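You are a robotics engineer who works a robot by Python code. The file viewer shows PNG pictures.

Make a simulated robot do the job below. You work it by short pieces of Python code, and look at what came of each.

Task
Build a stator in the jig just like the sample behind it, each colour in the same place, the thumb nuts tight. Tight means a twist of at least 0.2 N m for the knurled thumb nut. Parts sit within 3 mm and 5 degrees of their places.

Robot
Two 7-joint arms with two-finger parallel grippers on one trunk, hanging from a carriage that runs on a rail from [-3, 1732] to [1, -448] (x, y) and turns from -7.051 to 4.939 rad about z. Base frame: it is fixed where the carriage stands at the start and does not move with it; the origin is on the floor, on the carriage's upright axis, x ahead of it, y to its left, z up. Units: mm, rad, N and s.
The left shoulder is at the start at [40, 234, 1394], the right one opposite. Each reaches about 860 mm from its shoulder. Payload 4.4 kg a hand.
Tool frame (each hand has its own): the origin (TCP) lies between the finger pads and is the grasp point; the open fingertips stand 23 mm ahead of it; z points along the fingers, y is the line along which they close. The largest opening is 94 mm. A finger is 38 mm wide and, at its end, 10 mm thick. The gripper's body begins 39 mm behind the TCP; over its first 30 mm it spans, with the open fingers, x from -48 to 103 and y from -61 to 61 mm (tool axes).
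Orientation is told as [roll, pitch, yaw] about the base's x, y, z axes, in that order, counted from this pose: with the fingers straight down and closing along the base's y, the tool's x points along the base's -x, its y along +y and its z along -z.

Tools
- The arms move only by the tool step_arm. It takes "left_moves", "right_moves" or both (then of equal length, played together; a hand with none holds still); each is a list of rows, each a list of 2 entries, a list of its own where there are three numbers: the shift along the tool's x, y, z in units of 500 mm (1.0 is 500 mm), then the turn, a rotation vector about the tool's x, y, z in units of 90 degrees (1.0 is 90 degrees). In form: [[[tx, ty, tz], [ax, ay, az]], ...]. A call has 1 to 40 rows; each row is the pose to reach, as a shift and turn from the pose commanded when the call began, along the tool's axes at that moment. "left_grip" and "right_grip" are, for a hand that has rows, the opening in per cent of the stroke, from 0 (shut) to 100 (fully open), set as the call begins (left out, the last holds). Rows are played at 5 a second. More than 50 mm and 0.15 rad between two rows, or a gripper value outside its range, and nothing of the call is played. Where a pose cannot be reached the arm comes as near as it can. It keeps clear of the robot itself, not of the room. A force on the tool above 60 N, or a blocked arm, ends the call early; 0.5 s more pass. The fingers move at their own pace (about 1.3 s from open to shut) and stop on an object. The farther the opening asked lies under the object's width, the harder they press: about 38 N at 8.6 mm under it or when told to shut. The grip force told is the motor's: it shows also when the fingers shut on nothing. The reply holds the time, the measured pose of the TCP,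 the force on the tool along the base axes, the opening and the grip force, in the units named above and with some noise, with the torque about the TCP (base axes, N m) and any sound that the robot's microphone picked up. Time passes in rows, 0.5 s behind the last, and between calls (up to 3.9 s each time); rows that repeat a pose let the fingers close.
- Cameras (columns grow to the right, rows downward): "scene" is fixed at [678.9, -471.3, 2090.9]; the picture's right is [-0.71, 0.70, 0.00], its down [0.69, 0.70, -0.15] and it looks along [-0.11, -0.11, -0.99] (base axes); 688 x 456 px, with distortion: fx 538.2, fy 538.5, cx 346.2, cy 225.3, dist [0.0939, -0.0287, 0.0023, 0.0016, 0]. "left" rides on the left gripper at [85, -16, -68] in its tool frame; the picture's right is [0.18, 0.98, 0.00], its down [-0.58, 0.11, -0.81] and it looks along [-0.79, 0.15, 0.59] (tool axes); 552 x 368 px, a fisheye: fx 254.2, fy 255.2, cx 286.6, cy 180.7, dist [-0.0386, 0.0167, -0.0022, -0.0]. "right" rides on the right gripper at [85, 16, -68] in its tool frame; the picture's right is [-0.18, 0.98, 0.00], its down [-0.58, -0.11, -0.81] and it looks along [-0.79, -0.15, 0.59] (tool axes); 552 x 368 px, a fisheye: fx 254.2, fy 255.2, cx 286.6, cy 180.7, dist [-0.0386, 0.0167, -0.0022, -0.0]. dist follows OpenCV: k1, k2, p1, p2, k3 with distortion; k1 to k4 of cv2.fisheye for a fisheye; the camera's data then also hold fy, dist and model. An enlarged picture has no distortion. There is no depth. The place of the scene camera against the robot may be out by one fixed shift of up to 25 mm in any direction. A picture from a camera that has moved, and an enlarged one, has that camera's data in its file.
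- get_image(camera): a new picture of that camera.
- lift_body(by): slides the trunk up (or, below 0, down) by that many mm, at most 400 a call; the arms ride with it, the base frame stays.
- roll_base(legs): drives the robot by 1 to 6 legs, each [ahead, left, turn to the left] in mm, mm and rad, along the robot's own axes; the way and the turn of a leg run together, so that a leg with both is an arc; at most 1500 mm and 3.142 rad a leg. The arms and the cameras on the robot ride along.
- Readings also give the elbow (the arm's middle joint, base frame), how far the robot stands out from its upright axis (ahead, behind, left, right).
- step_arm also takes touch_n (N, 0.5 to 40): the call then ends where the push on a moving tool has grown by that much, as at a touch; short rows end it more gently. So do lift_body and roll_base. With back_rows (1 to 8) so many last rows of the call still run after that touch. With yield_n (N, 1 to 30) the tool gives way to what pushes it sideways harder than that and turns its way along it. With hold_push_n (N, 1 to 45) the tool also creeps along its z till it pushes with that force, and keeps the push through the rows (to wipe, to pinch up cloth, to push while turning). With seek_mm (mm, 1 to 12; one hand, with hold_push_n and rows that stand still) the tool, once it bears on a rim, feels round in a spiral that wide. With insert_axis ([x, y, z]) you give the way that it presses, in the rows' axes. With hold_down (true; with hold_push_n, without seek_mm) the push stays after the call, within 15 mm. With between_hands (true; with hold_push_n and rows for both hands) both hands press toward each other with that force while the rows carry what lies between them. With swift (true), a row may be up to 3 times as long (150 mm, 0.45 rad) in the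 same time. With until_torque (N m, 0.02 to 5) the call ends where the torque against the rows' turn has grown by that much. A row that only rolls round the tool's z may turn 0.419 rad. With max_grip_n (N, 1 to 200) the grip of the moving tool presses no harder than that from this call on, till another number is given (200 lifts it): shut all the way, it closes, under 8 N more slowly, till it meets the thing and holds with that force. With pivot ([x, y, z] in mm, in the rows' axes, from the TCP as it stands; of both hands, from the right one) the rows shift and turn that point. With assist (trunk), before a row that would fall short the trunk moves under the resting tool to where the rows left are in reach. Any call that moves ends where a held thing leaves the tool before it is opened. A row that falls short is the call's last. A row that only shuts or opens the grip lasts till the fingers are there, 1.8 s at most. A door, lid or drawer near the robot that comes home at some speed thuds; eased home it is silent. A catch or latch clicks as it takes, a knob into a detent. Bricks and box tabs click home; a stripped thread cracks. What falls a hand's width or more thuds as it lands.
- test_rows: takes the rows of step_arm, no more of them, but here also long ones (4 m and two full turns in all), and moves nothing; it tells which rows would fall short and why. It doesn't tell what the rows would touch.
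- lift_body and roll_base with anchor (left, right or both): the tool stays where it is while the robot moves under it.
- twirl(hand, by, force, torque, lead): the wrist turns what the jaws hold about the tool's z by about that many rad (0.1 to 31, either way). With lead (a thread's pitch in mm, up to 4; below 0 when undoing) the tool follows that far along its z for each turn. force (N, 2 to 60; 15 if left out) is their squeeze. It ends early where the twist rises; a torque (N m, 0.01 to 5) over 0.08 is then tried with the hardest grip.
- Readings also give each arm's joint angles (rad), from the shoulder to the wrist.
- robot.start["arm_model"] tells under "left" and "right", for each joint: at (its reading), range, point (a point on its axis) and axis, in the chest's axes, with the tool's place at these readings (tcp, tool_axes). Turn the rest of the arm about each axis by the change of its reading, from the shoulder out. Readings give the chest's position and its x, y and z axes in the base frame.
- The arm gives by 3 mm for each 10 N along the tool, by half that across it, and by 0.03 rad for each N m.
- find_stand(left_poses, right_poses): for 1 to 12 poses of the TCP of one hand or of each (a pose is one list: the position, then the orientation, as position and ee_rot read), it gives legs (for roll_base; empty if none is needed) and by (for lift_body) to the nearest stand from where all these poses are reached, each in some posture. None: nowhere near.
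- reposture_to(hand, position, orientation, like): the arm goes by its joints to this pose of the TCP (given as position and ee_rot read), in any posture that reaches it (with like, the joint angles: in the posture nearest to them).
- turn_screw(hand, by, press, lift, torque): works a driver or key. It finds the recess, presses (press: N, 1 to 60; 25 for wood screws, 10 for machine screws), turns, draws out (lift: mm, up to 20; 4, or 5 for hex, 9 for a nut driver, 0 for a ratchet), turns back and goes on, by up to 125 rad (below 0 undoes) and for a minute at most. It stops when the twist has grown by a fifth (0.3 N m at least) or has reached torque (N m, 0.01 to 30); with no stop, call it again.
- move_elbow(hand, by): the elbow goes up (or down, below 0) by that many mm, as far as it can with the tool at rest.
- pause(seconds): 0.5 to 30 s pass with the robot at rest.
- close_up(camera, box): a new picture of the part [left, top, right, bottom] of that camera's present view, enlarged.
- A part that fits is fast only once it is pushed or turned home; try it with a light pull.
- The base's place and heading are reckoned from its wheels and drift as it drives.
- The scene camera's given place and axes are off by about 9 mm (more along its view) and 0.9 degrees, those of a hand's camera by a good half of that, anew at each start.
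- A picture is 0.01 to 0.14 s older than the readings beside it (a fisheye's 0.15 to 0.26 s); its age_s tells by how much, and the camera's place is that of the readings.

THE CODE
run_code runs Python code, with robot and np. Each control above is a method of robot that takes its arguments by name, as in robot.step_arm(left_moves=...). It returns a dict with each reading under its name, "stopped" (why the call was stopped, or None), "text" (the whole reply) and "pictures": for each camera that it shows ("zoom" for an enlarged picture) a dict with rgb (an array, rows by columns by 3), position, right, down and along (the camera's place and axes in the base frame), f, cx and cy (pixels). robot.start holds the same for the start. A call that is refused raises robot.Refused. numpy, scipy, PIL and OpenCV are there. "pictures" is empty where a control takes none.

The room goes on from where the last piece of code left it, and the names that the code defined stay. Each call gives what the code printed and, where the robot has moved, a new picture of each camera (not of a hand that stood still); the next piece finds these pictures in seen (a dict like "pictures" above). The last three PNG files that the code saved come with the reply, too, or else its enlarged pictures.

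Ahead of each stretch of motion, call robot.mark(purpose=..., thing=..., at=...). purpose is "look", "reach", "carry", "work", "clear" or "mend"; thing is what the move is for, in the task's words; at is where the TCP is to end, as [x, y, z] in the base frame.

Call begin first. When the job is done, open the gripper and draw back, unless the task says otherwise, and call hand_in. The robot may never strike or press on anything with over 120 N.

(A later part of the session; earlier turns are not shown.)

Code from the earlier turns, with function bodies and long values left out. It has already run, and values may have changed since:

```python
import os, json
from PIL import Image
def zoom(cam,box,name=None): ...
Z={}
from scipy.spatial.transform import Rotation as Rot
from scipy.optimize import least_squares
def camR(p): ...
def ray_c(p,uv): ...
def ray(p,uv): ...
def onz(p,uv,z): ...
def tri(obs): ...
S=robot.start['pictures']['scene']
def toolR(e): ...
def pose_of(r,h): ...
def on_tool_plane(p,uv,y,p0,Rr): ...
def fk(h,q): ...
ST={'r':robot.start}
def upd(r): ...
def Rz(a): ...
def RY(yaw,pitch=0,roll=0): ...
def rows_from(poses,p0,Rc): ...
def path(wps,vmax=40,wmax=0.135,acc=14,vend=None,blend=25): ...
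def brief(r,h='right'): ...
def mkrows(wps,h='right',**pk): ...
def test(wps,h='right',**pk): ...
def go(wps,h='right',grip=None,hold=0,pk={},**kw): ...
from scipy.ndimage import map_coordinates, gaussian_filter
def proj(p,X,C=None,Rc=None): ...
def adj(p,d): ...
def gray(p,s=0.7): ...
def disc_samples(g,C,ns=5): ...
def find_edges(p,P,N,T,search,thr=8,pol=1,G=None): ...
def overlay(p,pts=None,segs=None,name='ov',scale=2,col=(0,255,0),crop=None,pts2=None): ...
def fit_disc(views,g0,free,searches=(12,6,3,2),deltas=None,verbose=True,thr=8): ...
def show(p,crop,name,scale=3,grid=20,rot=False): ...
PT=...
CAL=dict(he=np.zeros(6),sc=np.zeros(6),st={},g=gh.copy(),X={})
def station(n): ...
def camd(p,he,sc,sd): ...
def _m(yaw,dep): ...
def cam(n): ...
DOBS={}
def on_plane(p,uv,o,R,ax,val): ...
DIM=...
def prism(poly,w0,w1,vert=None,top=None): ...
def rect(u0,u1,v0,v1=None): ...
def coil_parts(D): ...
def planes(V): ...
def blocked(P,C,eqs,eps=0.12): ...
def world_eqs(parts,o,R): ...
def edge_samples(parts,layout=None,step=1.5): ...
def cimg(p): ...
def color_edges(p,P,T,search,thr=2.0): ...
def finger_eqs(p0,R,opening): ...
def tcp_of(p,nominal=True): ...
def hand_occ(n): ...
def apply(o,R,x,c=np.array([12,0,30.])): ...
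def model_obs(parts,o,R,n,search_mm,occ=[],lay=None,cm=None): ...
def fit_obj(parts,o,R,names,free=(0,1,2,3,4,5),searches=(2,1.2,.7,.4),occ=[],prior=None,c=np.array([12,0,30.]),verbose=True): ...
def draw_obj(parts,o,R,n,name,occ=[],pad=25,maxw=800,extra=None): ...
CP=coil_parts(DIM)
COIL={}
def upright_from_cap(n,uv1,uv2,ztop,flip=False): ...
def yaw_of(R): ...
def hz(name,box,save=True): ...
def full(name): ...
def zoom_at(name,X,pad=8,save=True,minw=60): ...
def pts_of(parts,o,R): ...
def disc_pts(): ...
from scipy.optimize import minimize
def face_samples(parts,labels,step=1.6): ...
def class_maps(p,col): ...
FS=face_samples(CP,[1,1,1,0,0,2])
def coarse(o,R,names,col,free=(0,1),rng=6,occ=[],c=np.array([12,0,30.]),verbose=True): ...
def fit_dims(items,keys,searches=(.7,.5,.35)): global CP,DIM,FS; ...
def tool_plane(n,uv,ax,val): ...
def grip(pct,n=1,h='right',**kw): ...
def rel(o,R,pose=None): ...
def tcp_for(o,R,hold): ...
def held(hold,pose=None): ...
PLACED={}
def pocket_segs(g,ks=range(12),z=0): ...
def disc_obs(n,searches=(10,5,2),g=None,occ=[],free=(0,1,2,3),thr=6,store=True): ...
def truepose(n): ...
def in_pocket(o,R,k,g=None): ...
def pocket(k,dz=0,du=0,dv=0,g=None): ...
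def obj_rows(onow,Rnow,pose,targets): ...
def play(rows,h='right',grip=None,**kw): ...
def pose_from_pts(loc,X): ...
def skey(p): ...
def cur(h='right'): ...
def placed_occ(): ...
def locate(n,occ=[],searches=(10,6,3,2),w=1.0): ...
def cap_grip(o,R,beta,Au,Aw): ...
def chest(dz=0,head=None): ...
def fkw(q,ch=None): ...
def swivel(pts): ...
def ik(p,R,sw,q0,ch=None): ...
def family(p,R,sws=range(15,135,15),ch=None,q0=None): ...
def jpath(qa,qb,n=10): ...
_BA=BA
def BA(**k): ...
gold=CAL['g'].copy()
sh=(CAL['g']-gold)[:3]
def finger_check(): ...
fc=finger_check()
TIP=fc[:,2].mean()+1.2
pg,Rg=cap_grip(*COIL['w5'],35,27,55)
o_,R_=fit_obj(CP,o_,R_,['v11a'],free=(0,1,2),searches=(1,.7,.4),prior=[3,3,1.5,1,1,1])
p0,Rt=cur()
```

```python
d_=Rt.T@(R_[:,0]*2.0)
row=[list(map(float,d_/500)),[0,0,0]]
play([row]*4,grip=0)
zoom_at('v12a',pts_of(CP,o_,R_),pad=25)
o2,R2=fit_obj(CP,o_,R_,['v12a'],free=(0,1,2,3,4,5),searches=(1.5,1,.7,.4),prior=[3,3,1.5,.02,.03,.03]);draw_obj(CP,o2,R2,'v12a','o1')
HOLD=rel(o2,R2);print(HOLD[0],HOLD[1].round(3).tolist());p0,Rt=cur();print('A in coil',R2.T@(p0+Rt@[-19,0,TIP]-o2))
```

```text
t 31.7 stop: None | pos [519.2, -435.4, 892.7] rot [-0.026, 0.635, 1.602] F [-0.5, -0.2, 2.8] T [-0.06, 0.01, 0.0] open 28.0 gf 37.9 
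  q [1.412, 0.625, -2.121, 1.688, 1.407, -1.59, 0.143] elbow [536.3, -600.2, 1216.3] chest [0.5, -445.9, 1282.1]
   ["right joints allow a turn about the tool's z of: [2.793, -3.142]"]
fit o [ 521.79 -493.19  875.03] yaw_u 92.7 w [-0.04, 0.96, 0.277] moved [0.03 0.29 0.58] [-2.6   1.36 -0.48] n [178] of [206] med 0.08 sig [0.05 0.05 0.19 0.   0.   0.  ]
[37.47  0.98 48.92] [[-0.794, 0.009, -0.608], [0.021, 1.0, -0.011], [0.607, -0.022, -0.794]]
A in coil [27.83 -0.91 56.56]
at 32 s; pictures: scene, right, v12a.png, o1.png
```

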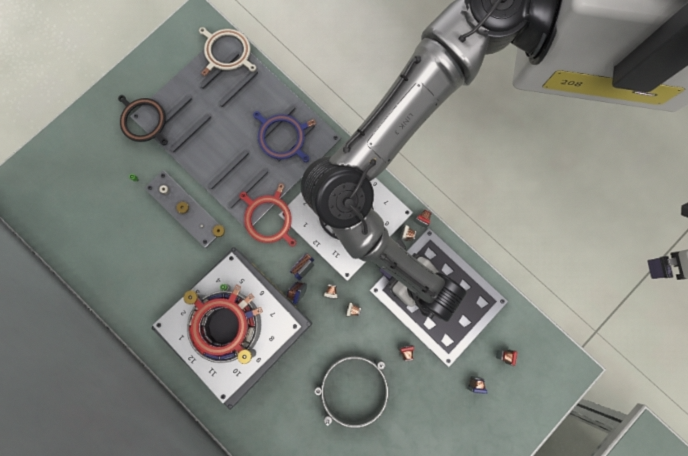

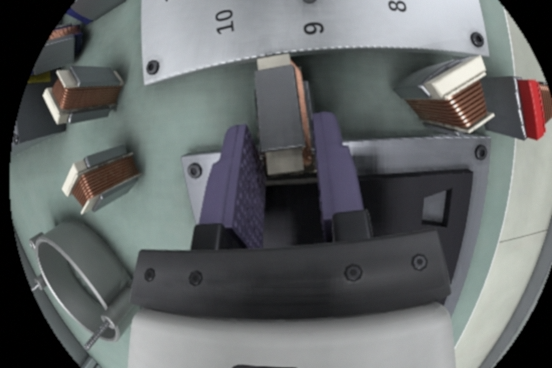

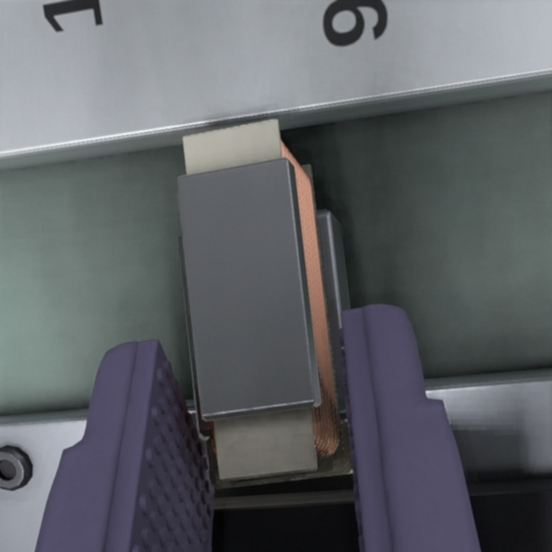

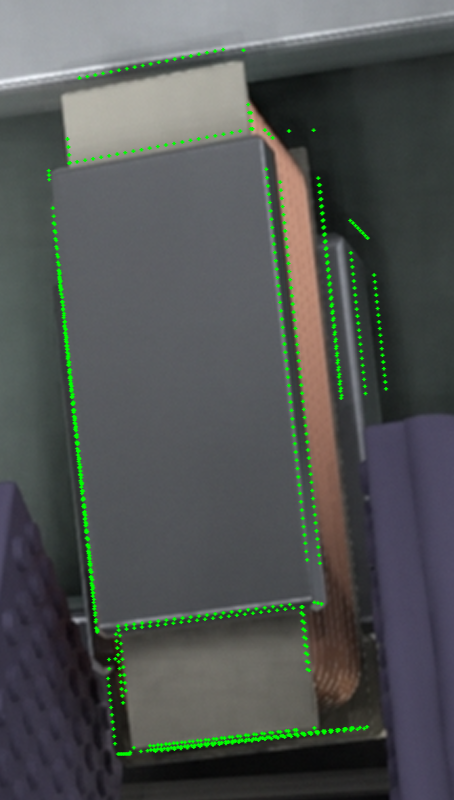

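```python
def grad_field(p,sig):
    G=np.sqrt(p['rgb'].astype(float)/255)*255
    gx=gaussian_filter(G,(sig,sig,0),order=(0,1,0))*sig;gy=gaussian_filter(G,(sig,sig,0),order=(1,0,0))*sig
    return (gx*gx).mean(2),(gx*gy).mean(2),(gy*gy).mean(2)
def fit_score(parts,o,R,names,free=(0,1,2),prior=(2,2,2,.02,.02,.02),occ=[],c=np.array([12,0,30.]),starts=24,seed=0,verbose=True,sigs=(.35,.16),local=False):
    free=list(free);pr=np.array(prior,float)[free];P,T,_=edge_samples(parts,[int(np.linalg.norm(V[b]-V[a])**.75/.7) if np.linalg.norm(V[b]-V[a])>2.5 else 0 for V,E in parts for a,b in E]);data=[]
    for n in names:
        p=cam(n);Pw=P@R.T+o;vis=~blocked(Pw,p['position'],world_eqs(parts,o,R)+list(occ)+hand_occ(n));u=proj(p,Pw);H,W=p['rgb'].shape[:2]
        vis&=(u[:,0]>4)&(u[:,0]<W-5)&(u[:,1]>4)&(u[:,1]<H-5)
        pxmm=np.median(np.linalg.norm(proj(p,Pw+camR(p)[:,0])-u,axis=1));t=proj(p,Pw+T@R.T*.5)-u;ln=np.linalg.norm(t,axis=1);vis&=ln>pxmm*.1;t/=ln[:,None]+1e-9
        nn=np.c_[-t[:,1],t[:,0]][vis];u=u[vis]
        # edges that lie on top of each other in the picture share their weight
        dd=u[:,None]-u[None];near=(np.abs((dd*nn[:,None]).sum(2))<.45*pxmm)&(np.linalg.norm(dd,axis=2)<1.6*pxmm);wt=1/near.sum(1)**.7
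        data.append((camR(p),p,P[vis],nn,wt/wt.sum(),[grad_field(p,max(.8,s*pxmm)) for s in sigs]))
    def pose(y):
        x=np.zeros(6);x[free]=y*pr
        if local: x=np.r_[R@x[:3],R@x[3:]]
        return apply(o,R,x,c),x
    def f(y,l):
        (oo,RR),_=pose(y);t=0
        for Rc,p,Pv,nn,wt,F in data:
            u=proj(p,Pv@RR.T+oo,Rc=Rc);a,b,cc=[map_coordinates(m,[u[:,1],u[:,0]],order=1,mode='nearest') for m in F[l]]
            g=np.sqrt(np.maximum(a*nn[:,0]**2+2*b*nn[:,0]*nn[:,1]+cc*nn[:,1]**2,0));t+=(wt*g/(g+6)).sum()
        return -t/len(data)+.002*(y**2).sum()
    rng=np.random.default_rng(seed);Y=np.vstack([np.zeros(len(free)),rng.normal(size=(starts*40,len(free)))*.8]);sc=np.array([f(y,0) for y in Y]);res=[]
    st=np.array([.3,.3,.3,.008,.008,.008])[free]/pr
    for y in [Y[0]]+list(Y[np.argsort(sc)[:max(3,starts//3)]]):
        for l in range(len(sigs)):
            s=minimize(f,y,args=(l,),method='Nelder-Mead',options=dict(initial_simplex=np.vstack([y,y+np.diag(np.minimum(st,.7))]),xatol=.01,fatol=1e-4,maxfev=350));y=s.x
        res.append((s.fun,y))
    res.sort(key=lambda a:a[0]);(oo,RR),x=pose(res[0][1])
    if verbose: print('score',[round(-a,3) for a,_ in res[:5]],'moved',x[:3],np.degrees(x[3:]),'o',oo,'yaw_u %.1f'%np.degrees(np.arctan2(RR[1,0],RR[0,0])))
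    return oo,RR
import time;t0=time.time()
o2,R2=fit_score(CP,o_,R_,['v12a'],free=(0,1,2))
o3,R3=fit_score(CP,o2,R2,['v12a'],free=range(6),prior=(.7,.7,.7,.02,.02,.02));print(time.time()-t0)
draw_obj(CP,o2,R2,'v12a','o1');draw_obj(CP,o3,R3,'v12a','o2')
for a,b in((o2,R2),(o3,R3)):
    H_=rel(a,b);print(H_[0],np.degrees(Rot.from_matrix(H_[1]@rel(*COIL['w5'],(pg,Rg))[1].T).as_rotvec()),'A',b.T@(p0+Rt@[-19,0,TIP]-a))
```

```text
score [np.float64(0.561), np.float64(0.561), np.float64(0.561), np.float64(0.561), np.float64(0.561)] moved [0.2  1.1  1.23] [0. 0. 0.] o [ 522.16 -492.48  874.25] yaw_u 88.7
score [np.float64(0.577), np.float64(0.577), np.float64(0.577), np.float64(0.577), np.float64(0.577)] moved [0.14 0.04 0.08] [ 0.47 -0.65 -0.29] o [ 522.12 -492.46  874.08] yaw_u 86.6
1.2731175422668457
[36.45  0.59 49.14] [ 0.22 -0.13 -0.02] A [29.36 -0.71 54.84]
[36.33  0.63 49.26] [ 0.58 -0.56  0.62] A [29.61 -0.31 54.66]
at 32 s; pictures: o1.png, o2.png
```

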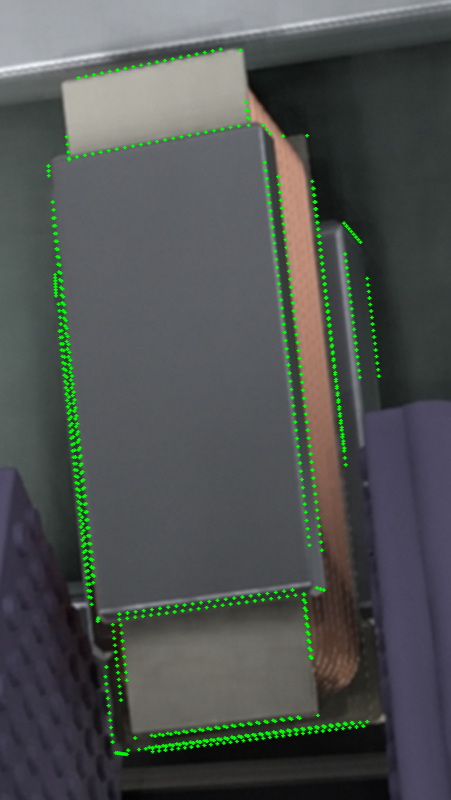

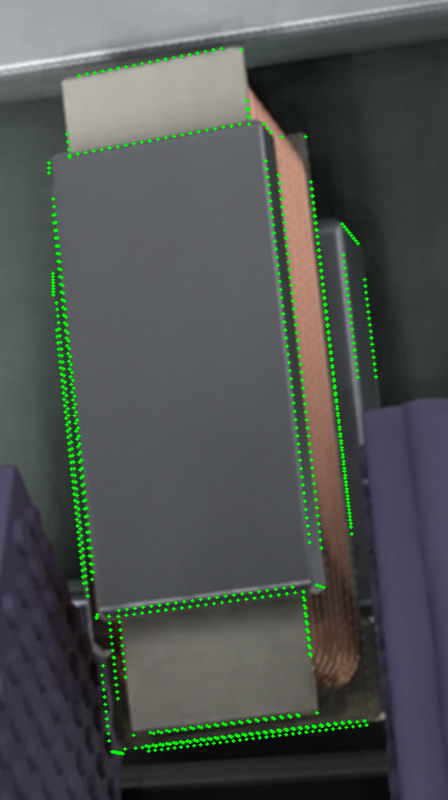

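```python
for uv in[(307,304),(307,351),(287,326),(328,328),(305,280),(312,372),(270,322),(344,335)]: print(onz(cam('v10b'),uv,CAL['X']['j1011'][2])-CAL['X']['j1011'])
def circ(r,z=0,n=24,c=(0,0)):
    a=np.arange(n)*2*np.pi/n;return np.c_[c[0]+r*np.cos(a),c[1]+r*np.sin(a),np.full(n,z)],np.c_[-np.sin(a),np.cos(a),np.zeros(n)]
def find_circles(n,X0,circs,rng=3.0,sig=.15):
    """slide a set of level circles in the level plane; returns the pixel of their centre"""
    p=cam(n);P=np.vstack([circ(r,z)[0] for r,z in circs]);T=np.vstack([circ(r,z)[1] for r,z in circs]);Rc=camR(p)
    u=proj(p,P+X0);pxmm=np.median(np.linalg.norm(proj(p,P+X0+Rc[:,0])-u,axis=1));t=proj(p,P+X0+T*.3)-u;t/=np.linalg.norm(t,axis=1)[:,None];nn=np.c_[-t[:,1],t[:,0]]
    F=grad_field(p,max(.8,sig*pxmm));u0=proj(p,X0)[0];s=np.arange(-rng*pxmm,rng*pxmm,1.0)
    def sc(D):
        U=u[None]+D[:,None];a,b,cc=[map_coordinates(m,[U[...,1],U[...,0]],order=1,mode='nearest') for m in F]
        g=np.sqrt(np.maximum(a*nn[:,0]**2+2*b*nn[:,0]*nn[:,1]+cc*nn[:,1]**2,0));return (g/(g+5)).mean(1)
    D=np.array(np.meshgrid(s,s)).reshape(2,-1).T;S=sc(D);d=D[S.argmax()];s=np.arange(-1.5,1.6,.25);D=d+np.array(np.meshgrid(s,s)).reshape(2,-1).T;S=sc(D)
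    return u0+D[S.argmax()],S.max(),pxmm
for nm,k in(('v10b','j1011'),('v10c','j78'),('v10d','tray7')): print(find_circles(nm,CAL['X'][k],[(2.0,0),(4.0,0)]))
```

```text
[-0.53 -2.12  0.  ]
[0.52 2.26 0.  ]
[ 2.23 -0.37  0.  ]
[-2.37  0.41  0.  ]
[-0.84 -4.36  0.  ]
[0.42 4.3  0.  ]
[ 4.07 -0.99  0.  ]
[-4.03  1.28  0.  ]
(array([305.45, 324.79]), np.float64(0.5540952247995171), np.float64(9.286059825141649))
(array([215.05, 335.85]), np.float64(0.5586697455137971), np.float64(7.552437898746632))
(array([248.92, 298.61]), np.float64(0.5602079387569155), np.float64(8.19449731357372))
at 32 s; pictures: none, as the robot has not moved
```

```python
SCREW=[(2.25,0),(4.2,0)]
for nm,k in(('v10b','j1011'),('v10c','j78'),('v10d','tray7')): print(find_circles(nm,CAL['X'][k],SCREW))
def screw_obs(tag,keys,occ=[]):
    out=[]
    for k in keys:
        X=CAL['X'][k];f=full(tag+'_f');p=cam(f);u=proj(p,X)[0]
        if not(25<u[0]<530 and 8<u[1]<300) or blocked(X[None],p['position'],list(occ)+hand_occ(tag+'_f')+placed_occ(),eps=-4)[0]: continue
        n=tag+'_'+k;zoom_at(n,X[None],minw=44,save=False);uv,s,pxmm=find_circles(n,X,SCREW,rng=4);print(' ',k,'score %.2f'%s,'shift mm',(uv-proj(cam(n),X)[0])/pxmm)
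        if s>.4: out.append((k,n,uv,pxmm))
    return out
def locate_pts(obs,prior=1.5,store=False):
    n0=obs[0][1];sd0=CAL['st'].get(station(n0),np.zeros(6))
    def res(x):
        sd=np.r_[x[:3],x[3:]*1e-3];return np.concatenate([(proj(camd(Z[n],CAL['he'],None,sd),CAL['X'][k])[0]-uv)/pxmm/.15 for k,n,uv,pxmm in obs]+[x[:3]/prior,x[3:]/1.0])
    s=least_squares(res,np.r_[sd0[:3],0,0,0]);CAL['st'][station(n0)]=np.r_[s.x[:3],s.x[3:]*1e-3];print('station',s.x,'res mm',s.fun[:2*len(obs)]*.15)
    if store:
        for k,n,uv,_ in obs: PT[k].append((n,tuple(uv)))
ob=screw_obs('v12',['j1011','j78','tray7','tray10']);locate_pts(ob)
o4,R4=fit_score(CP,*COIL['w5'],['v12a'],free=range(6),prior=(.4,.4,.15,.01,.015,.01))
for a,b in(COIL['w5'],(o4,R4)):
    p0,Rt=cur();H_=rel(a,b);print(H_[0],'A',b.T@(p0+Rt@[-19,0,TIP]-a))
draw_obj(CP,o4,R4,'v12a','o1')
```

```text
(array([305.95, 328.79]), np.float64(0.7009319462139416), np.float64(9.286059891263108))
(array([214.05, 338.35]), np.float64(0.7101811778873123), np.float64(7.552437976046292))
(array([246.92, 300.86]), np.float64(0.6869789775448906), np.float64(8.19449737717838))
  j1011 score 0.73 shift mm [0.5  1.25]
  j78 score 0.73 shift mm [0.43 1.25]
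  tray7 score 0.71 shift mm [0.32 1.49]
station [ 0.3  -1.28 -0.3   0.07 -0.31  0.44] res mm [-0.05  0.02 -0.02  0.1   0.06 -0.14]
score [np.float64(0.555), np.float64(0.555), np.float64(0.555), np.float64(0.555), np.float64(0.555)] moved [-0.81 -0.59  0.02] [ 0.44 -0.81 -0.51] o [ 522.37 -493.74  873.76] yaw_u 85.9
[35.97 -0.45 48.8 ] A [29.16  0.35 54.3 ]
[36.32  0.71 49.28] A [29.55 -0.11 54.69]
at 32 s; pictures: o1.png
```

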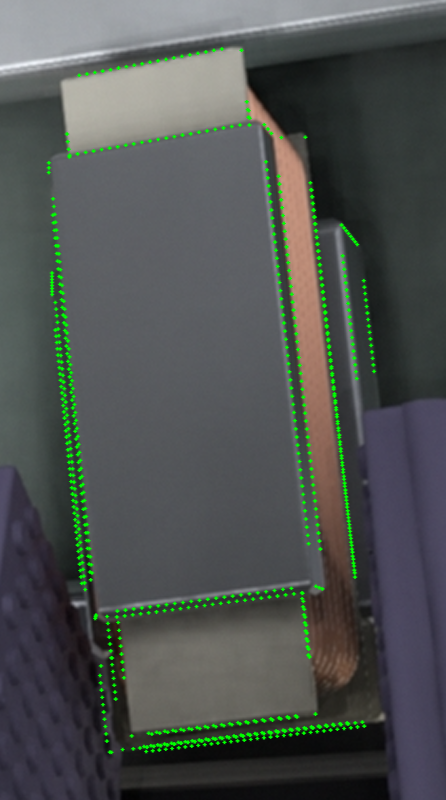

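```python
HOLD=rel(o4,R4);W5=COIL.pop('w5');COIL.pop('b1')
ZT=853.0
def init_upright(n,a,b,inner):
    z=ZT+DIM['H'];A=onz(cam(n),a,z);B=onz(cam(n),b,z);I=onz(cam(n),inner,z)
    v=(B-A)/np.linalg.norm(B-A);u=np.array([v[1],-v[0],0])
    if (I-A)@u>0: u=-u;v=-v
    R=np.array([u,v,[0,0,1]]).T;return (A+B)/2-R@[DIM['uc1'],0,DIM['H']],R
spec={'r3':('a3',(398,99),(460,131),(458,57),['a3','v2f','v3e']),'w4':('a3',(340,134),(318,202),(385,185),['a3','v2f','v3e']),
'w8':('a2',(297,288),(375,300),(345,232),['a2','v2d','v1b']),'w9':('a2',(445,321),(426,402),(498,378),['a2','v2d','v1b']),
'r10':('a4',(540,19),(609,4),(585,73),['a4','b2','v1c']),'r11':('a5',(465,131),(451,210),(390,157),['a5','v3h']),'b12':('a5',(207,369),(287,375),(248,300),['a5','v3h'])}
for k,(n,a,b,i,names) in spec.items():
    o_,R_=init_upright(n,a,b,i);print(k,end=' ');COIL[k]=fit_score(CP,o_,R_,names,free=(0,1,2,5),prior=(1.5,1.5,.7,.02,.02,.05))
def montage(items,name,size=330):
    ims=[]
    for parts,o,R,n in items:
        draw_obj(parts,o,R,n,'tmp',maxw=size,pad=12);im=np.array(Image.open('tmp.png'));c=np.zeros((size+4,size+4,3),np.uint8);im=im[:size+4,:size+4];c[:im.shape[0],:im.shape[1]]=im;ims.append(c)
    while len(ims)%4: ims.append(np.zeros_like(ims[0]))
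    os.remove('tmp.png');Image.fromarray(np.vstack([np.hstack(ims[i:i+4]) for i in range(0,len(ims),4)])).save(name+'.png')
montage([(CP,*COIL[k],spec[k][0]) for k in spec]+[(CP,*COIL['w9'],'v2d')],'o1')
```

```text
r3 score [np.float64(0.498), np.float64(0.498), np.float64(0.498), np.float64(0.498), np.float64(0.498)] moved [-2.77 -0.67 -1.33] [ 0.    0.   -0.99] o [ 376.26 -473.04  851.67] yaw_u 15.3
w4 score [np.float64(0.49), np.float64(0.49), np.float64(0.49), np.float64(0.49), np.float64(0.489)] moved [-1.79 -0.72 -1.36] [0.  0.  2.1] o [ 435.26 -459.24  851.64] yaw_u -62.5
w8 score [np.float64(0.527), np.float64(0.527), np.float64(0.527), np.float64(0.527), np.float64(0.527)] moved [ 0.2  -0.68 -1.76] [0.  0.  0.7] o [ 643.42 -511.85  851.24] yaw_u 36.1
w9 score [np.float64(0.551), np.float64(0.551), np.float64(0.551), np.float64(0.551), np.float64(0.551)] moved [-0.09 -0.31 -1.41] [0.   0.   0.63] o [ 642.28 -431.32  851.59] yaw_u -58.7
r10 score [np.float64(0.618), np.float64(0.618), np.float64(0.618), np.float64(0.618), np.float64(0.618)] moved [ 0.69  0.39 -0.91] [ 0.    0.   -1.67] o [ 639.95 -286.62  852.09] yaw_u -125.8
r11 score [np.float64(0.56), np.float64(0.56), np.float64(0.56), np.float64(0.56), np.float64(0.56)] moved [-0.07  0.33 -1.06] [0.   0.   0.32] o [ 494.29 -148.53  851.94] yaw_u 121.2
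b12 score [np.float64(0.55), np.float64(0.55), np.float64(0.55), np.float64(0.55), np.float64(0.55)] moved [-0.25  0.49 -0.82] [ 0.    0.   -0.82] o [ 566.65 -151.12  852.18] yaw_u 39.0
at 32 s; pictures: o1.png
```

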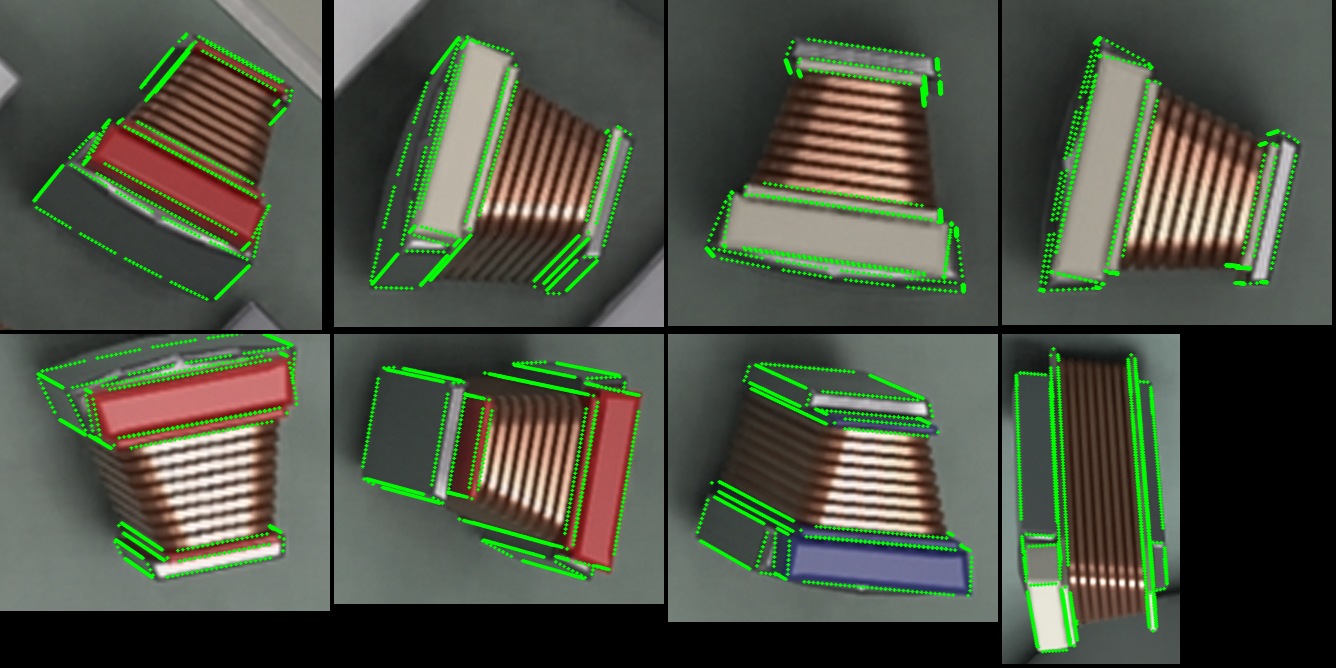

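```python
ZT=851.7
def box(x0,x1,y0,y1,z0,z1): return np.array([[x,y,z] for x in(x0,x1) for y in(y0,y1) for z in(z0,z1)],float)
def cyl(x,y,r,z0,z1,n=16): return np.vstack([circ(r,z,n,(x,y))[0] for z in(z0,z1)])
for k,uv in dict(a=(350,36),b=(544,225),c=(345,431)).items(): print('stand corner',onz(cam(zoom('scene',[140,235,320,415])),uv,CAL['X']['stand'][2]))
print({k:CAL['X'][k] for k in('stand','stud1','stud2','lug','sensor','nut1','holder')})
g=CAL['g']
STATIC={'table':box(340,1100,-1300,0,800,ZT),'plate':box(g[0]-110,g[0]+110,g[1]-110,g[1]+110,850,g[2]-8),'disc':cyl(g[0],g[1],64,860,g[2]),
'pin3':cyl(g[0],g[1]-78,3,860,875),'pin9':cyl(g[0],g[1]+78,3,860,875),'trayrim':box(390,591,-446,-206,850,861),'tray':box(410,571,-426.5,-226,850,869),
'stand':box(728,975,-727,-484,850,910),'sampleplate':box(741,962,-716,-495,900,922),'sample':cyl(851,-606,88,920,1020),'housing':cyl(769,-323,70,850,903),
'stud1':cyl(690,-320,7,850,947),'stud2':cyl(846,-325,7,850,947),'bluering':cyl(477,-842,88,850,873),'redring':cyl(640,-722,60,850,875)}
def gridbox(x0,x1,y0,y1,z0,z1,s=4):
    ax=[np.linspace(a,b,max(2,int((b-a)/s)+1)) for a,b in((x0,x1),(y0,y1),(z0,z1))];G=np.array(np.meshgrid(*ax)).reshape(3,-1).T
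    return G[(np.isin(G[:,0],[x0,x1])|np.isin(G[:,1],[y0,y1])|np.isin(G[:,2],[z0,z1]))]
BODY=np.vstack([gridbox(-23,23,-61,61,-100,-38,8),gridbox(-48,-20,-20,20,-85,-42,8),gridbox(74,105,2,32,-90,-55,8),gridbox(20,90,2,22,-105,-85,10),gridbox(-45,45,-45,45,-130,-100,15),gridbox(-65,65,-65,65,-210,-125,20)])
def hand_pts(op):
    F=np.vstack([gridbox(-18,20,op/2,op/2+10,-4,TIP,2),gridbox(-18,20,op/2,op/2+13,-38,-4,5)]);return np.vstack([F,F*[1,-1,1]]),BODY
def obstacles(skip=()):
    O={k:[planes(V)] for k,V in STATIC.items() if k not in skip}
    O.update({k:world_eqs(CP,*v) for k,v in COIL.items() if k not in skip});O.update({'P%d'%k:world_eqs(CP,*pocket(k)) for k in PLACED if 'P%d'%k not in skip});return O
def sdist(P,eqs): return np.min([(P@e[:,:3].T+e[:,3]).max(1).min() for e in eqs])
def check(poses,op,hold=None,pts=None,skip=(),show=14,sub=3):
    O=obstacles(skip);F,B=hand_pts(op);sets={'finger':F,'body':B}
    if hold is not None: sets['load']=(np.vstack([FS[0][::3],pts_of(CP,np.zeros(3),np.eye(3))]) if pts is None else pts)@hold[1].T+hold[0]
    pp=[poses[0]]
    for (a,Ra),(b,Rb) in zip(poses[:-1],poses[1:]):
        rv=Rot.from_matrix(Rb@Ra.T).as_rotvec();pp+=[(a+(b-a)*t,Rot.from_rotvec(rv*t).as_matrix()@Ra) for t in np.arange(1,sub+1)/sub]
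    out={}
    for i,(p,R) in enumerate(pp):
        for sn,S in sets.items():
            W=S@R.T+p
            for k,e in O.items():
                d=sdist(W,e)
                if d<out.get((sn,k),(show,0))[0]: out[(sn,k)]=(d,i/sub)
    print('clear:',{a+'/'+b:'%.1f@%.1f'%v for (a,b),v in sorted(out.items(),key=lambda x:x[1][0])},'of',len(poses)-1)
def plan(wps,**pk):
    c=cur();return [c]+path([c]+[(np.array(p,float),R) for p,R in wps],**pk)
p0,Rt=cur();pA,RA=tcp_for(*pocket(9,dz=12),HOLD)
def mix(Ra,Rb,t): return Rot.from_rotvec(Rot.from_matrix(Rb@Ra.T).as_rotvec()*t).as_matrix()@Ra
wp=[(p0+[0,0,25],Rt),(p0+[-3,-15,65],mix(Rt,RA,.25)),(pA+[0,15,28],mix(Rt,RA,.92)),(pA,RA)];pk=dict(blend=16,acc=10,vend=5)
check(plan(wp,**pk)[1:],28,HOLD);t=test(wp,**pk)
```

```text
stand corner [ 736.36 -721.9   911.28]
stand corner [ 734.29 -489.58  911.28]
stand corner [ 966.25 -489.97  911.28]
{'stand': array([ 735.75, -491.48,  911.28]), 'stud1': array([ 690.72, -320.71,  945.95]), 'stud2': array([ 846.63, -325.84,  946.39]), 'lug': array([ 821.37, -379.43,  898.26]), 'sensor': array([  779.94, -1008.85,   884.56]), 'nut1': array([ 751.43, -881.84,  873.47]), 'holder': array([ 751.58, -941.61,  876.06])}
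clear: {'load/disc': '4.0@14.0', 'finger/tray': '5.6@0.0', 'load/plate': '7.8@0.0', 'load/tray': '8.6@0.0', 'load/trayrim': '9.2@0.0', 'load/table': '10.4@0.0', 'load/pin9': '10.9@13.7', 'finger/trayrim': '12.4@0.0'} of 14
15 rows: every row is in reach
at 32 s; pictures: scene, 207_zoom.png, 208_zoom.png, 209_zoom.png
```

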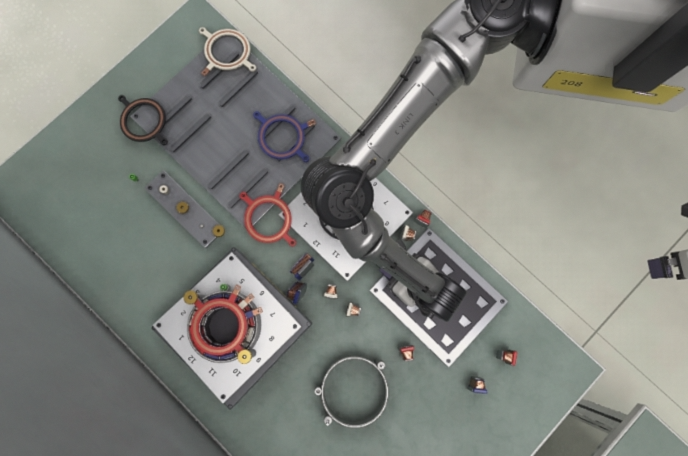

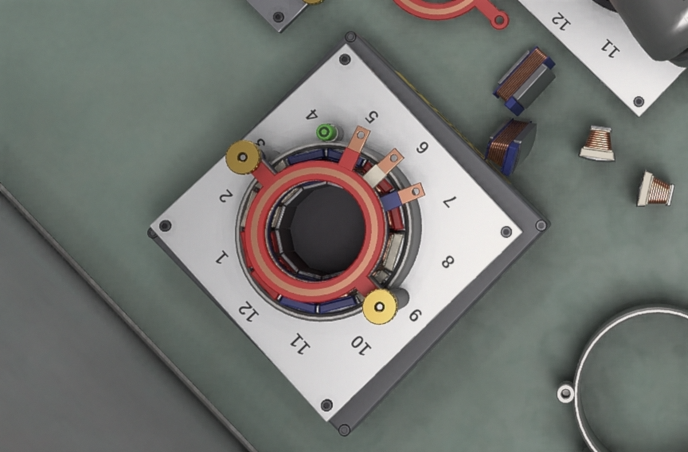

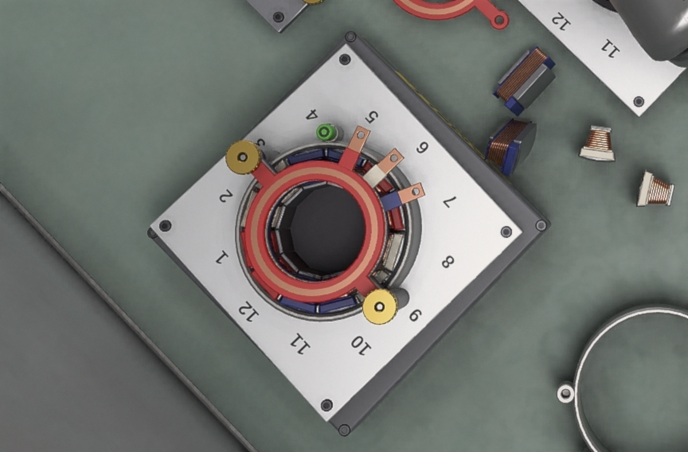

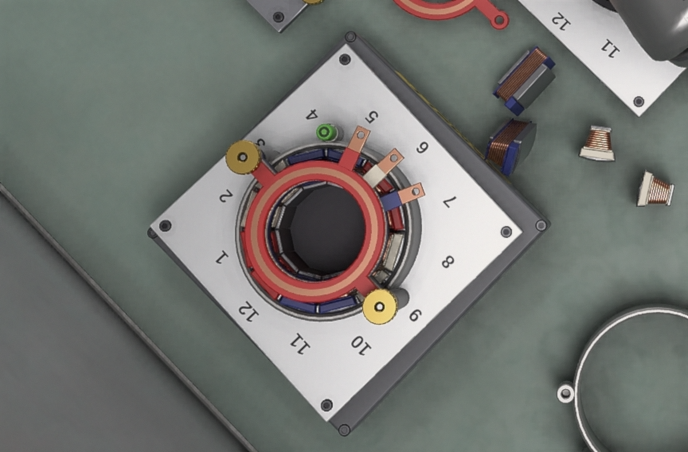

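```python
pA,RA=tcp_for(*pocket(9,dz=14),HOLD)
wp=[(p0+[0,0,25],Rt),(p0+[-3,-15,65],mix(Rt,RA,.25)),(pA+[0,15,28],mix(Rt,RA,.92)),(pA,RA)]
robot.mark(purpose='carry',thing='white coil to pocket 9',at=pA.tolist())
go(wp,pk=pk,hold=1);print(cur()[0]-pA,yaw_of(cur()[1]))
oh,Rh=held(HOLD);zoom_at('v13a',np.vstack([pts_of(CP,oh,Rh),pts_of(CP,*pocket(9))]),pad=10);zoom_at('v13b',disc_pts())
o4,R4=fit_score(CP,oh,Rh,['v13a'],free=range(6),prior=(1,1,1,.03,.03,.03),c=np.array([21,0,53.]));draw_obj(CP,o4,R4,'v13a','o1')
```

```text
t 35.3 stop: None | pos [501.5, -566.3, 937.3] rot [-0.008, -0.604, 1.593] F [0.3, 0.1, -2.4] T [-0.03, -0.02, 0.02] open 27.9 gf 38.4 
  q [1.346, 1.553, -2.046, 2.121, 1.539, -0.436, -0.599] elbow [402.8, -905.6, 1260.4] chest [0.3, -443.7, 1280.7]
   ["right joints allow a turn about the tool's z of: [3.491, -2.269]"]
[-1.51 -0.96 -0.57] [ -0.45 -34.6   91.36]
score [np.float64(0.579), np.float64(0.577), np.float64(0.569), np.float64(0.555), np.float64(0.555)] moved [-0.15  0.76 -0.54] [ 3.37  0.01 -0.  ] o [ 499.73 -565.58  874.8 ] yaw_u 90.1
at 35 s; pictures: scene, right, v13a.png, v13b.png, o1.png
```

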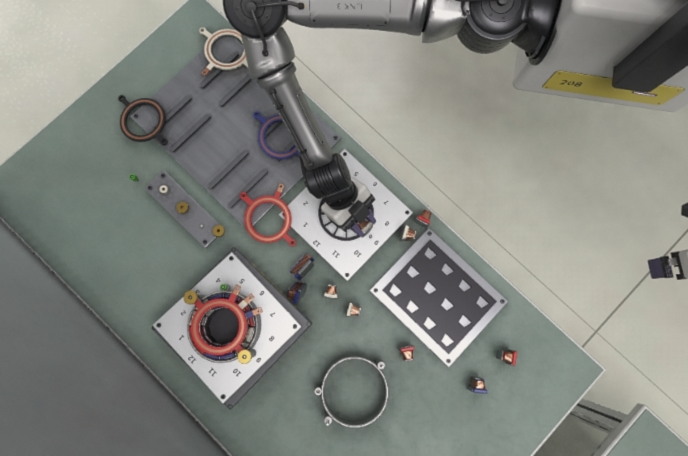

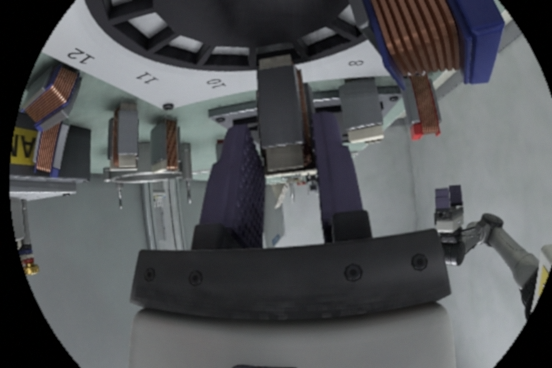

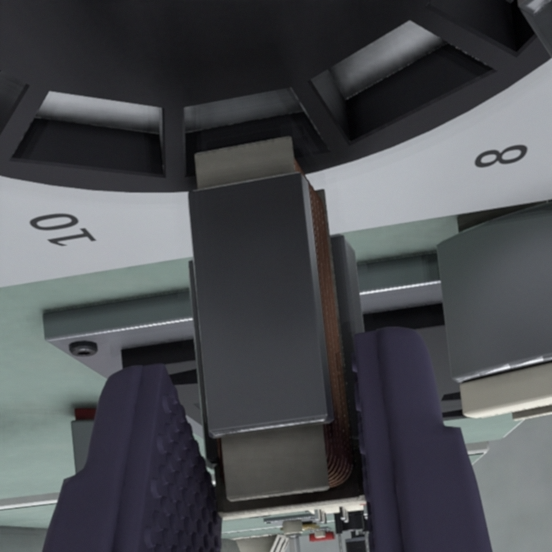

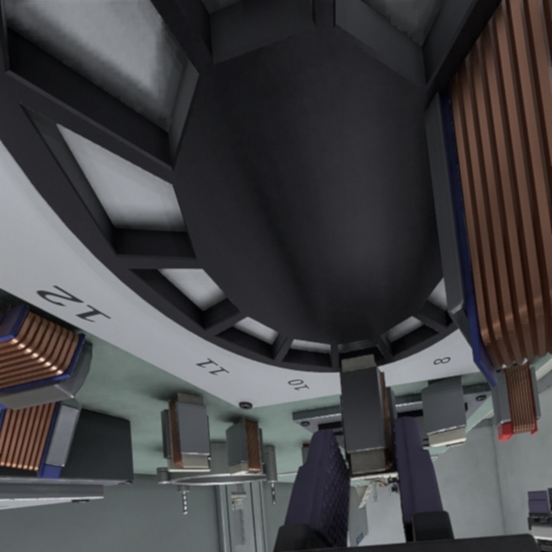

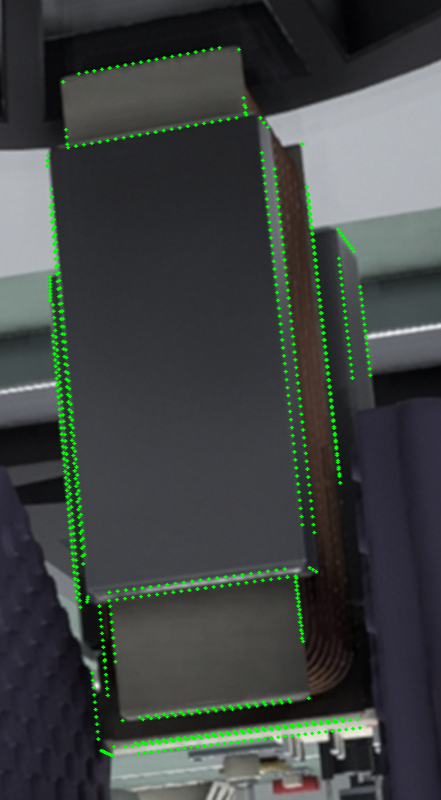

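```python
Z['b5']=zoom('scene',[305,175,419,251],'b5')
hz('v13c',[150,5,370,90],save=False)
occ=world_eqs(CP,o4,R4)+placed_occ()
for n in('v13b','v13c','v13a'): disc_obs(n,searches=(14,8,4,2),occ=occ,free=(0,1,2),store=True)
overlay(Z['v13c'],DOBS['v13c'][0][DOBS['v13c'][2]],name='o1',scale=1.6)
del DOBS['v13b']
overlay(Z['v13a'],DOBS['v13a'][0][DOBS['v13a'][2]],name='o2',scale=1.6,crop=(0,0,552,260))
```

```text
v13b disc [499.43, -608.626, 870.388, 0.001] d [-1.65 -1.88 -0.67] n 65 med 0.01
v13c disc [499.243, -608.806, 870.667, 0.001] d [-1.84 -2.06 -0.4 ] n 45 med 0.04
v13a disc [499.277, -608.85, 870.771, 0.001] d [-1.8  -2.1  -0.29] n 29 med 0.04
at 35 s; pictures: b5.png, o1.png, o2.png
```

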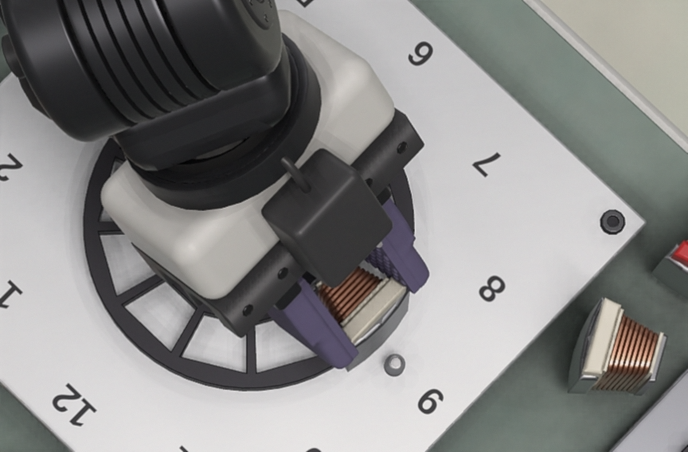

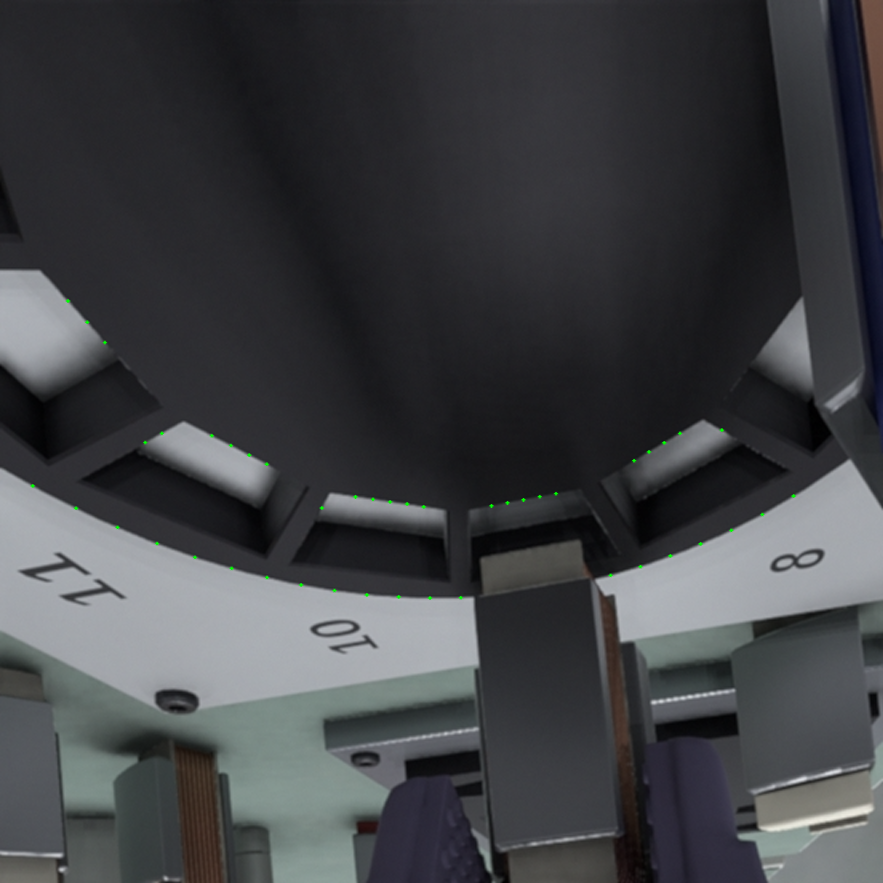

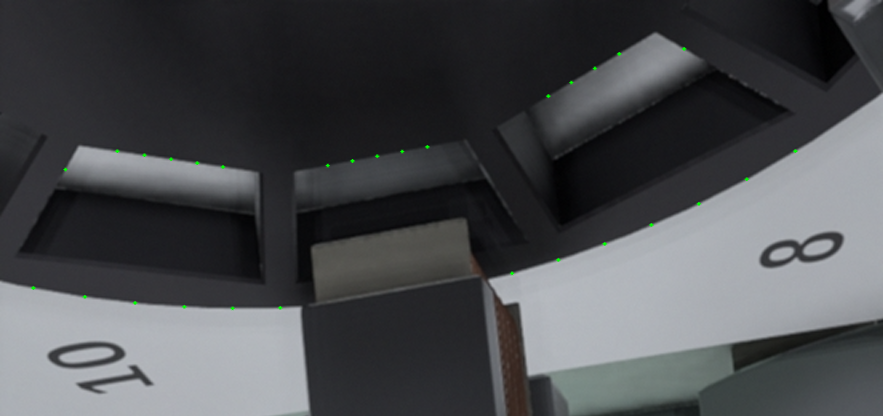

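```python
SOCC={}
_hand_occ=hand_occ
def hand_occ(n): return SOCC[n] if n in SOCC else _hand_occ(n)
def scene_occ(n):
    p0,R=cur();e=finger_eqs(p0,R,ST['r']['right_opening'])
    for b in(box(-50,-18,-22,22,-88,-40),box(-25,25,-63,63,-100,-36),box(72,106,0,34,-92,-53),box(-66,66,-66,66,-215,-110)): e.append(planes(b@R.T+p0))
    SOCC[n]=e
H13=rel(o4,R4)
locate('v13c',occ=occ,searches=(14,8,4,2));scene_occ('b5')
oh,Rh=held(H13);in_pocket(oh,Rh,9)
o5,R5=fit_score(CP,oh,Rh,['v13a','b5'],free=range(6),prior=(1,1,1,.03,.03,.03),c=np.array([21,0,53.]));in_pocket(o5,R5,9)
draw_obj(CP,o5,R5,'b5','o1',maxw=600);draw_obj(CP,o5,R5,'v13a','o2')
```

```text
v13c disc [499.243, -608.806, 870.667, 0.001] d [-1.84 -2.06 -0.4 ] n 45 med 0.04
vs pocket 9 du,dv,dz [ 5.13 -0.51 12.14] deg [-0.3  -3.48  0.01]
score [np.float64(0.602), np.float64(0.602), np.float64(0.598), np.float64(0.598), np.float64(0.598)] moved [ 0.11  1.11 -0.64] [ 0.78 -0.02  0.08] o [ 501.72 -561.67  874.32] yaw_u 90.1
vs pocket 9 du,dv,dz [ 6.98 -0.67 11.26] deg [-0.32 -4.26  0.08]
at 35 s; pictures: o1.png, o2.png
```

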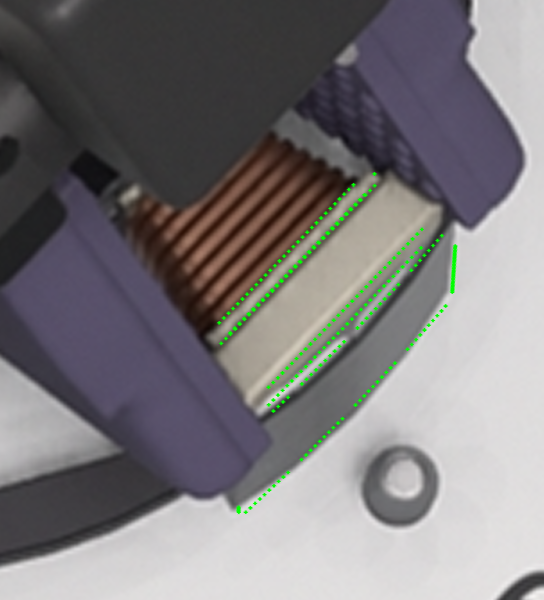

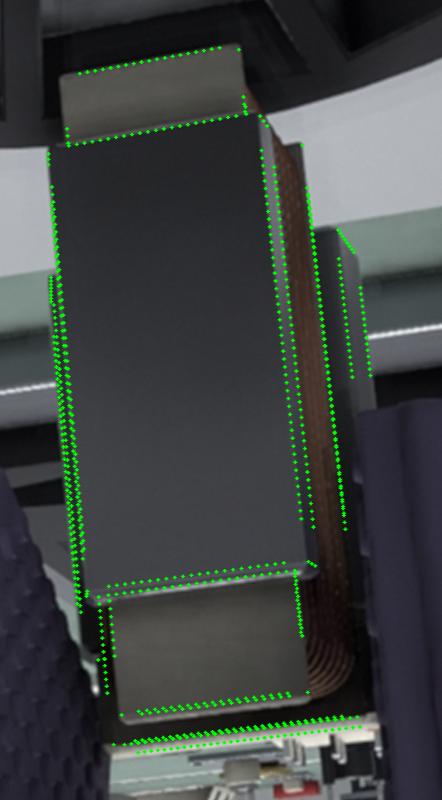

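```python
om,Rm=(oh*.35+o5*.65),mix(Rh,R5,.65);HOLD=rel(om,Rm)
pA,RA=tcp_for(*pocket(9,dz=10.5),HOLD)
go([(pA,RA)],pk=dict(acc=4),hold=2)
def measure_cap(tag,k,hold,scene=True):
    oh,Rh=held(hold);zoom_at(tag+'a',np.vstack([pts_of(CP,oh,Rh),pts_of(CP,*pocket(k))]),pad=10,save=False);hz(tag+'c',[150,5,370,90],save=False)
    locate(tag+'c',occ=world_eqs(CP,oh,Rh),searches=(14,8,4,2));oh,Rh=held(hold);in_pocket(oh,Rh,k)
    o4,R4=fit_score(CP,oh,Rh,[tag+'a'],free=range(6),prior=(1,1,1,.03,.03,.03),c=np.array([21,0,53.]));in_pocket(o4,R4,k)
    u=proj(cam(S),oh+Rh@[15,0,40])[0];Z[tag+'s']=zoom('scene',[u[0]-57,u[1]-38,u[0]+57,u[1]+38]);scene_occ(tag+'s')
    o5,R5=fit_score(CP,oh,Rh,[tag+'a',tag+'s'],free=range(6),prior=(1,1,1,.03,.03,.03),c=np.array([21,0,53.]));in_pocket(o5,R5,k)
    draw_obj(CP,o5,R5,tag+'s','o1',maxw=600);draw_obj(CP,o5,R5,tag+'a','o2',pad=70)
    return (o4,R4),(o5,R5)
m1,m2=measure_cap('v14',9,HOLD)
```

```text
t 36.6 stop: None | pos [500.1, -567.8, 937.9] rot [0.005, -0.534, 1.586] F [0.2, -0.5, -2.8] T [0.02, 0.03, 0.01] open 27.9 gf 37.9 
  q [1.353, 1.543, -2.033, 2.133, 1.445, -0.515, -0.489] elbow [407.3, -903.5, 1257.0] chest [0.3, -443.7, 1280.7]
   ["right joints allow a turn about the tool's z of: [3.491, -2.443]"]
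v14c disc [499.92, -609.241, 872.326, 0.001] d [-1.16 -2.49  1.26] n 53 med 0.16
vs pocket 9 du,dv,dz [0.26 0.53 9.9 ] deg [ 0.14 -0.01 -0.12]
score [np.float64(0.578), np.float64(0.578), np.float64(0.578), np.float64(0.578), np.float64(0.578)] moved [-0.1  -0.36  0.24] [-0.72 -0.02  0.03] o [ 500.45 -569.42  873.48] yaw_u 89.9
vs pocket 9 du,dv,dz [-0.77  0.61 10.41] deg [ 0.12  0.71 -0.09]
score [np.float64(0.603), np.float64(0.603), np.float64(0.578), np.float64(0.577), np.float64(0.576)] moved [ 0.13  1.46 -0.85] [-3.71  0.31 -0.06] o [ 500.35 -570.31  873.58] yaw_u 89.9
vs pocket 9 du,dv,dz [-1.66  0.71 10.52] deg [ 0.45  3.7  -0.18]
at 37 s; pictures: scene, right, o1.png, o2.png
```

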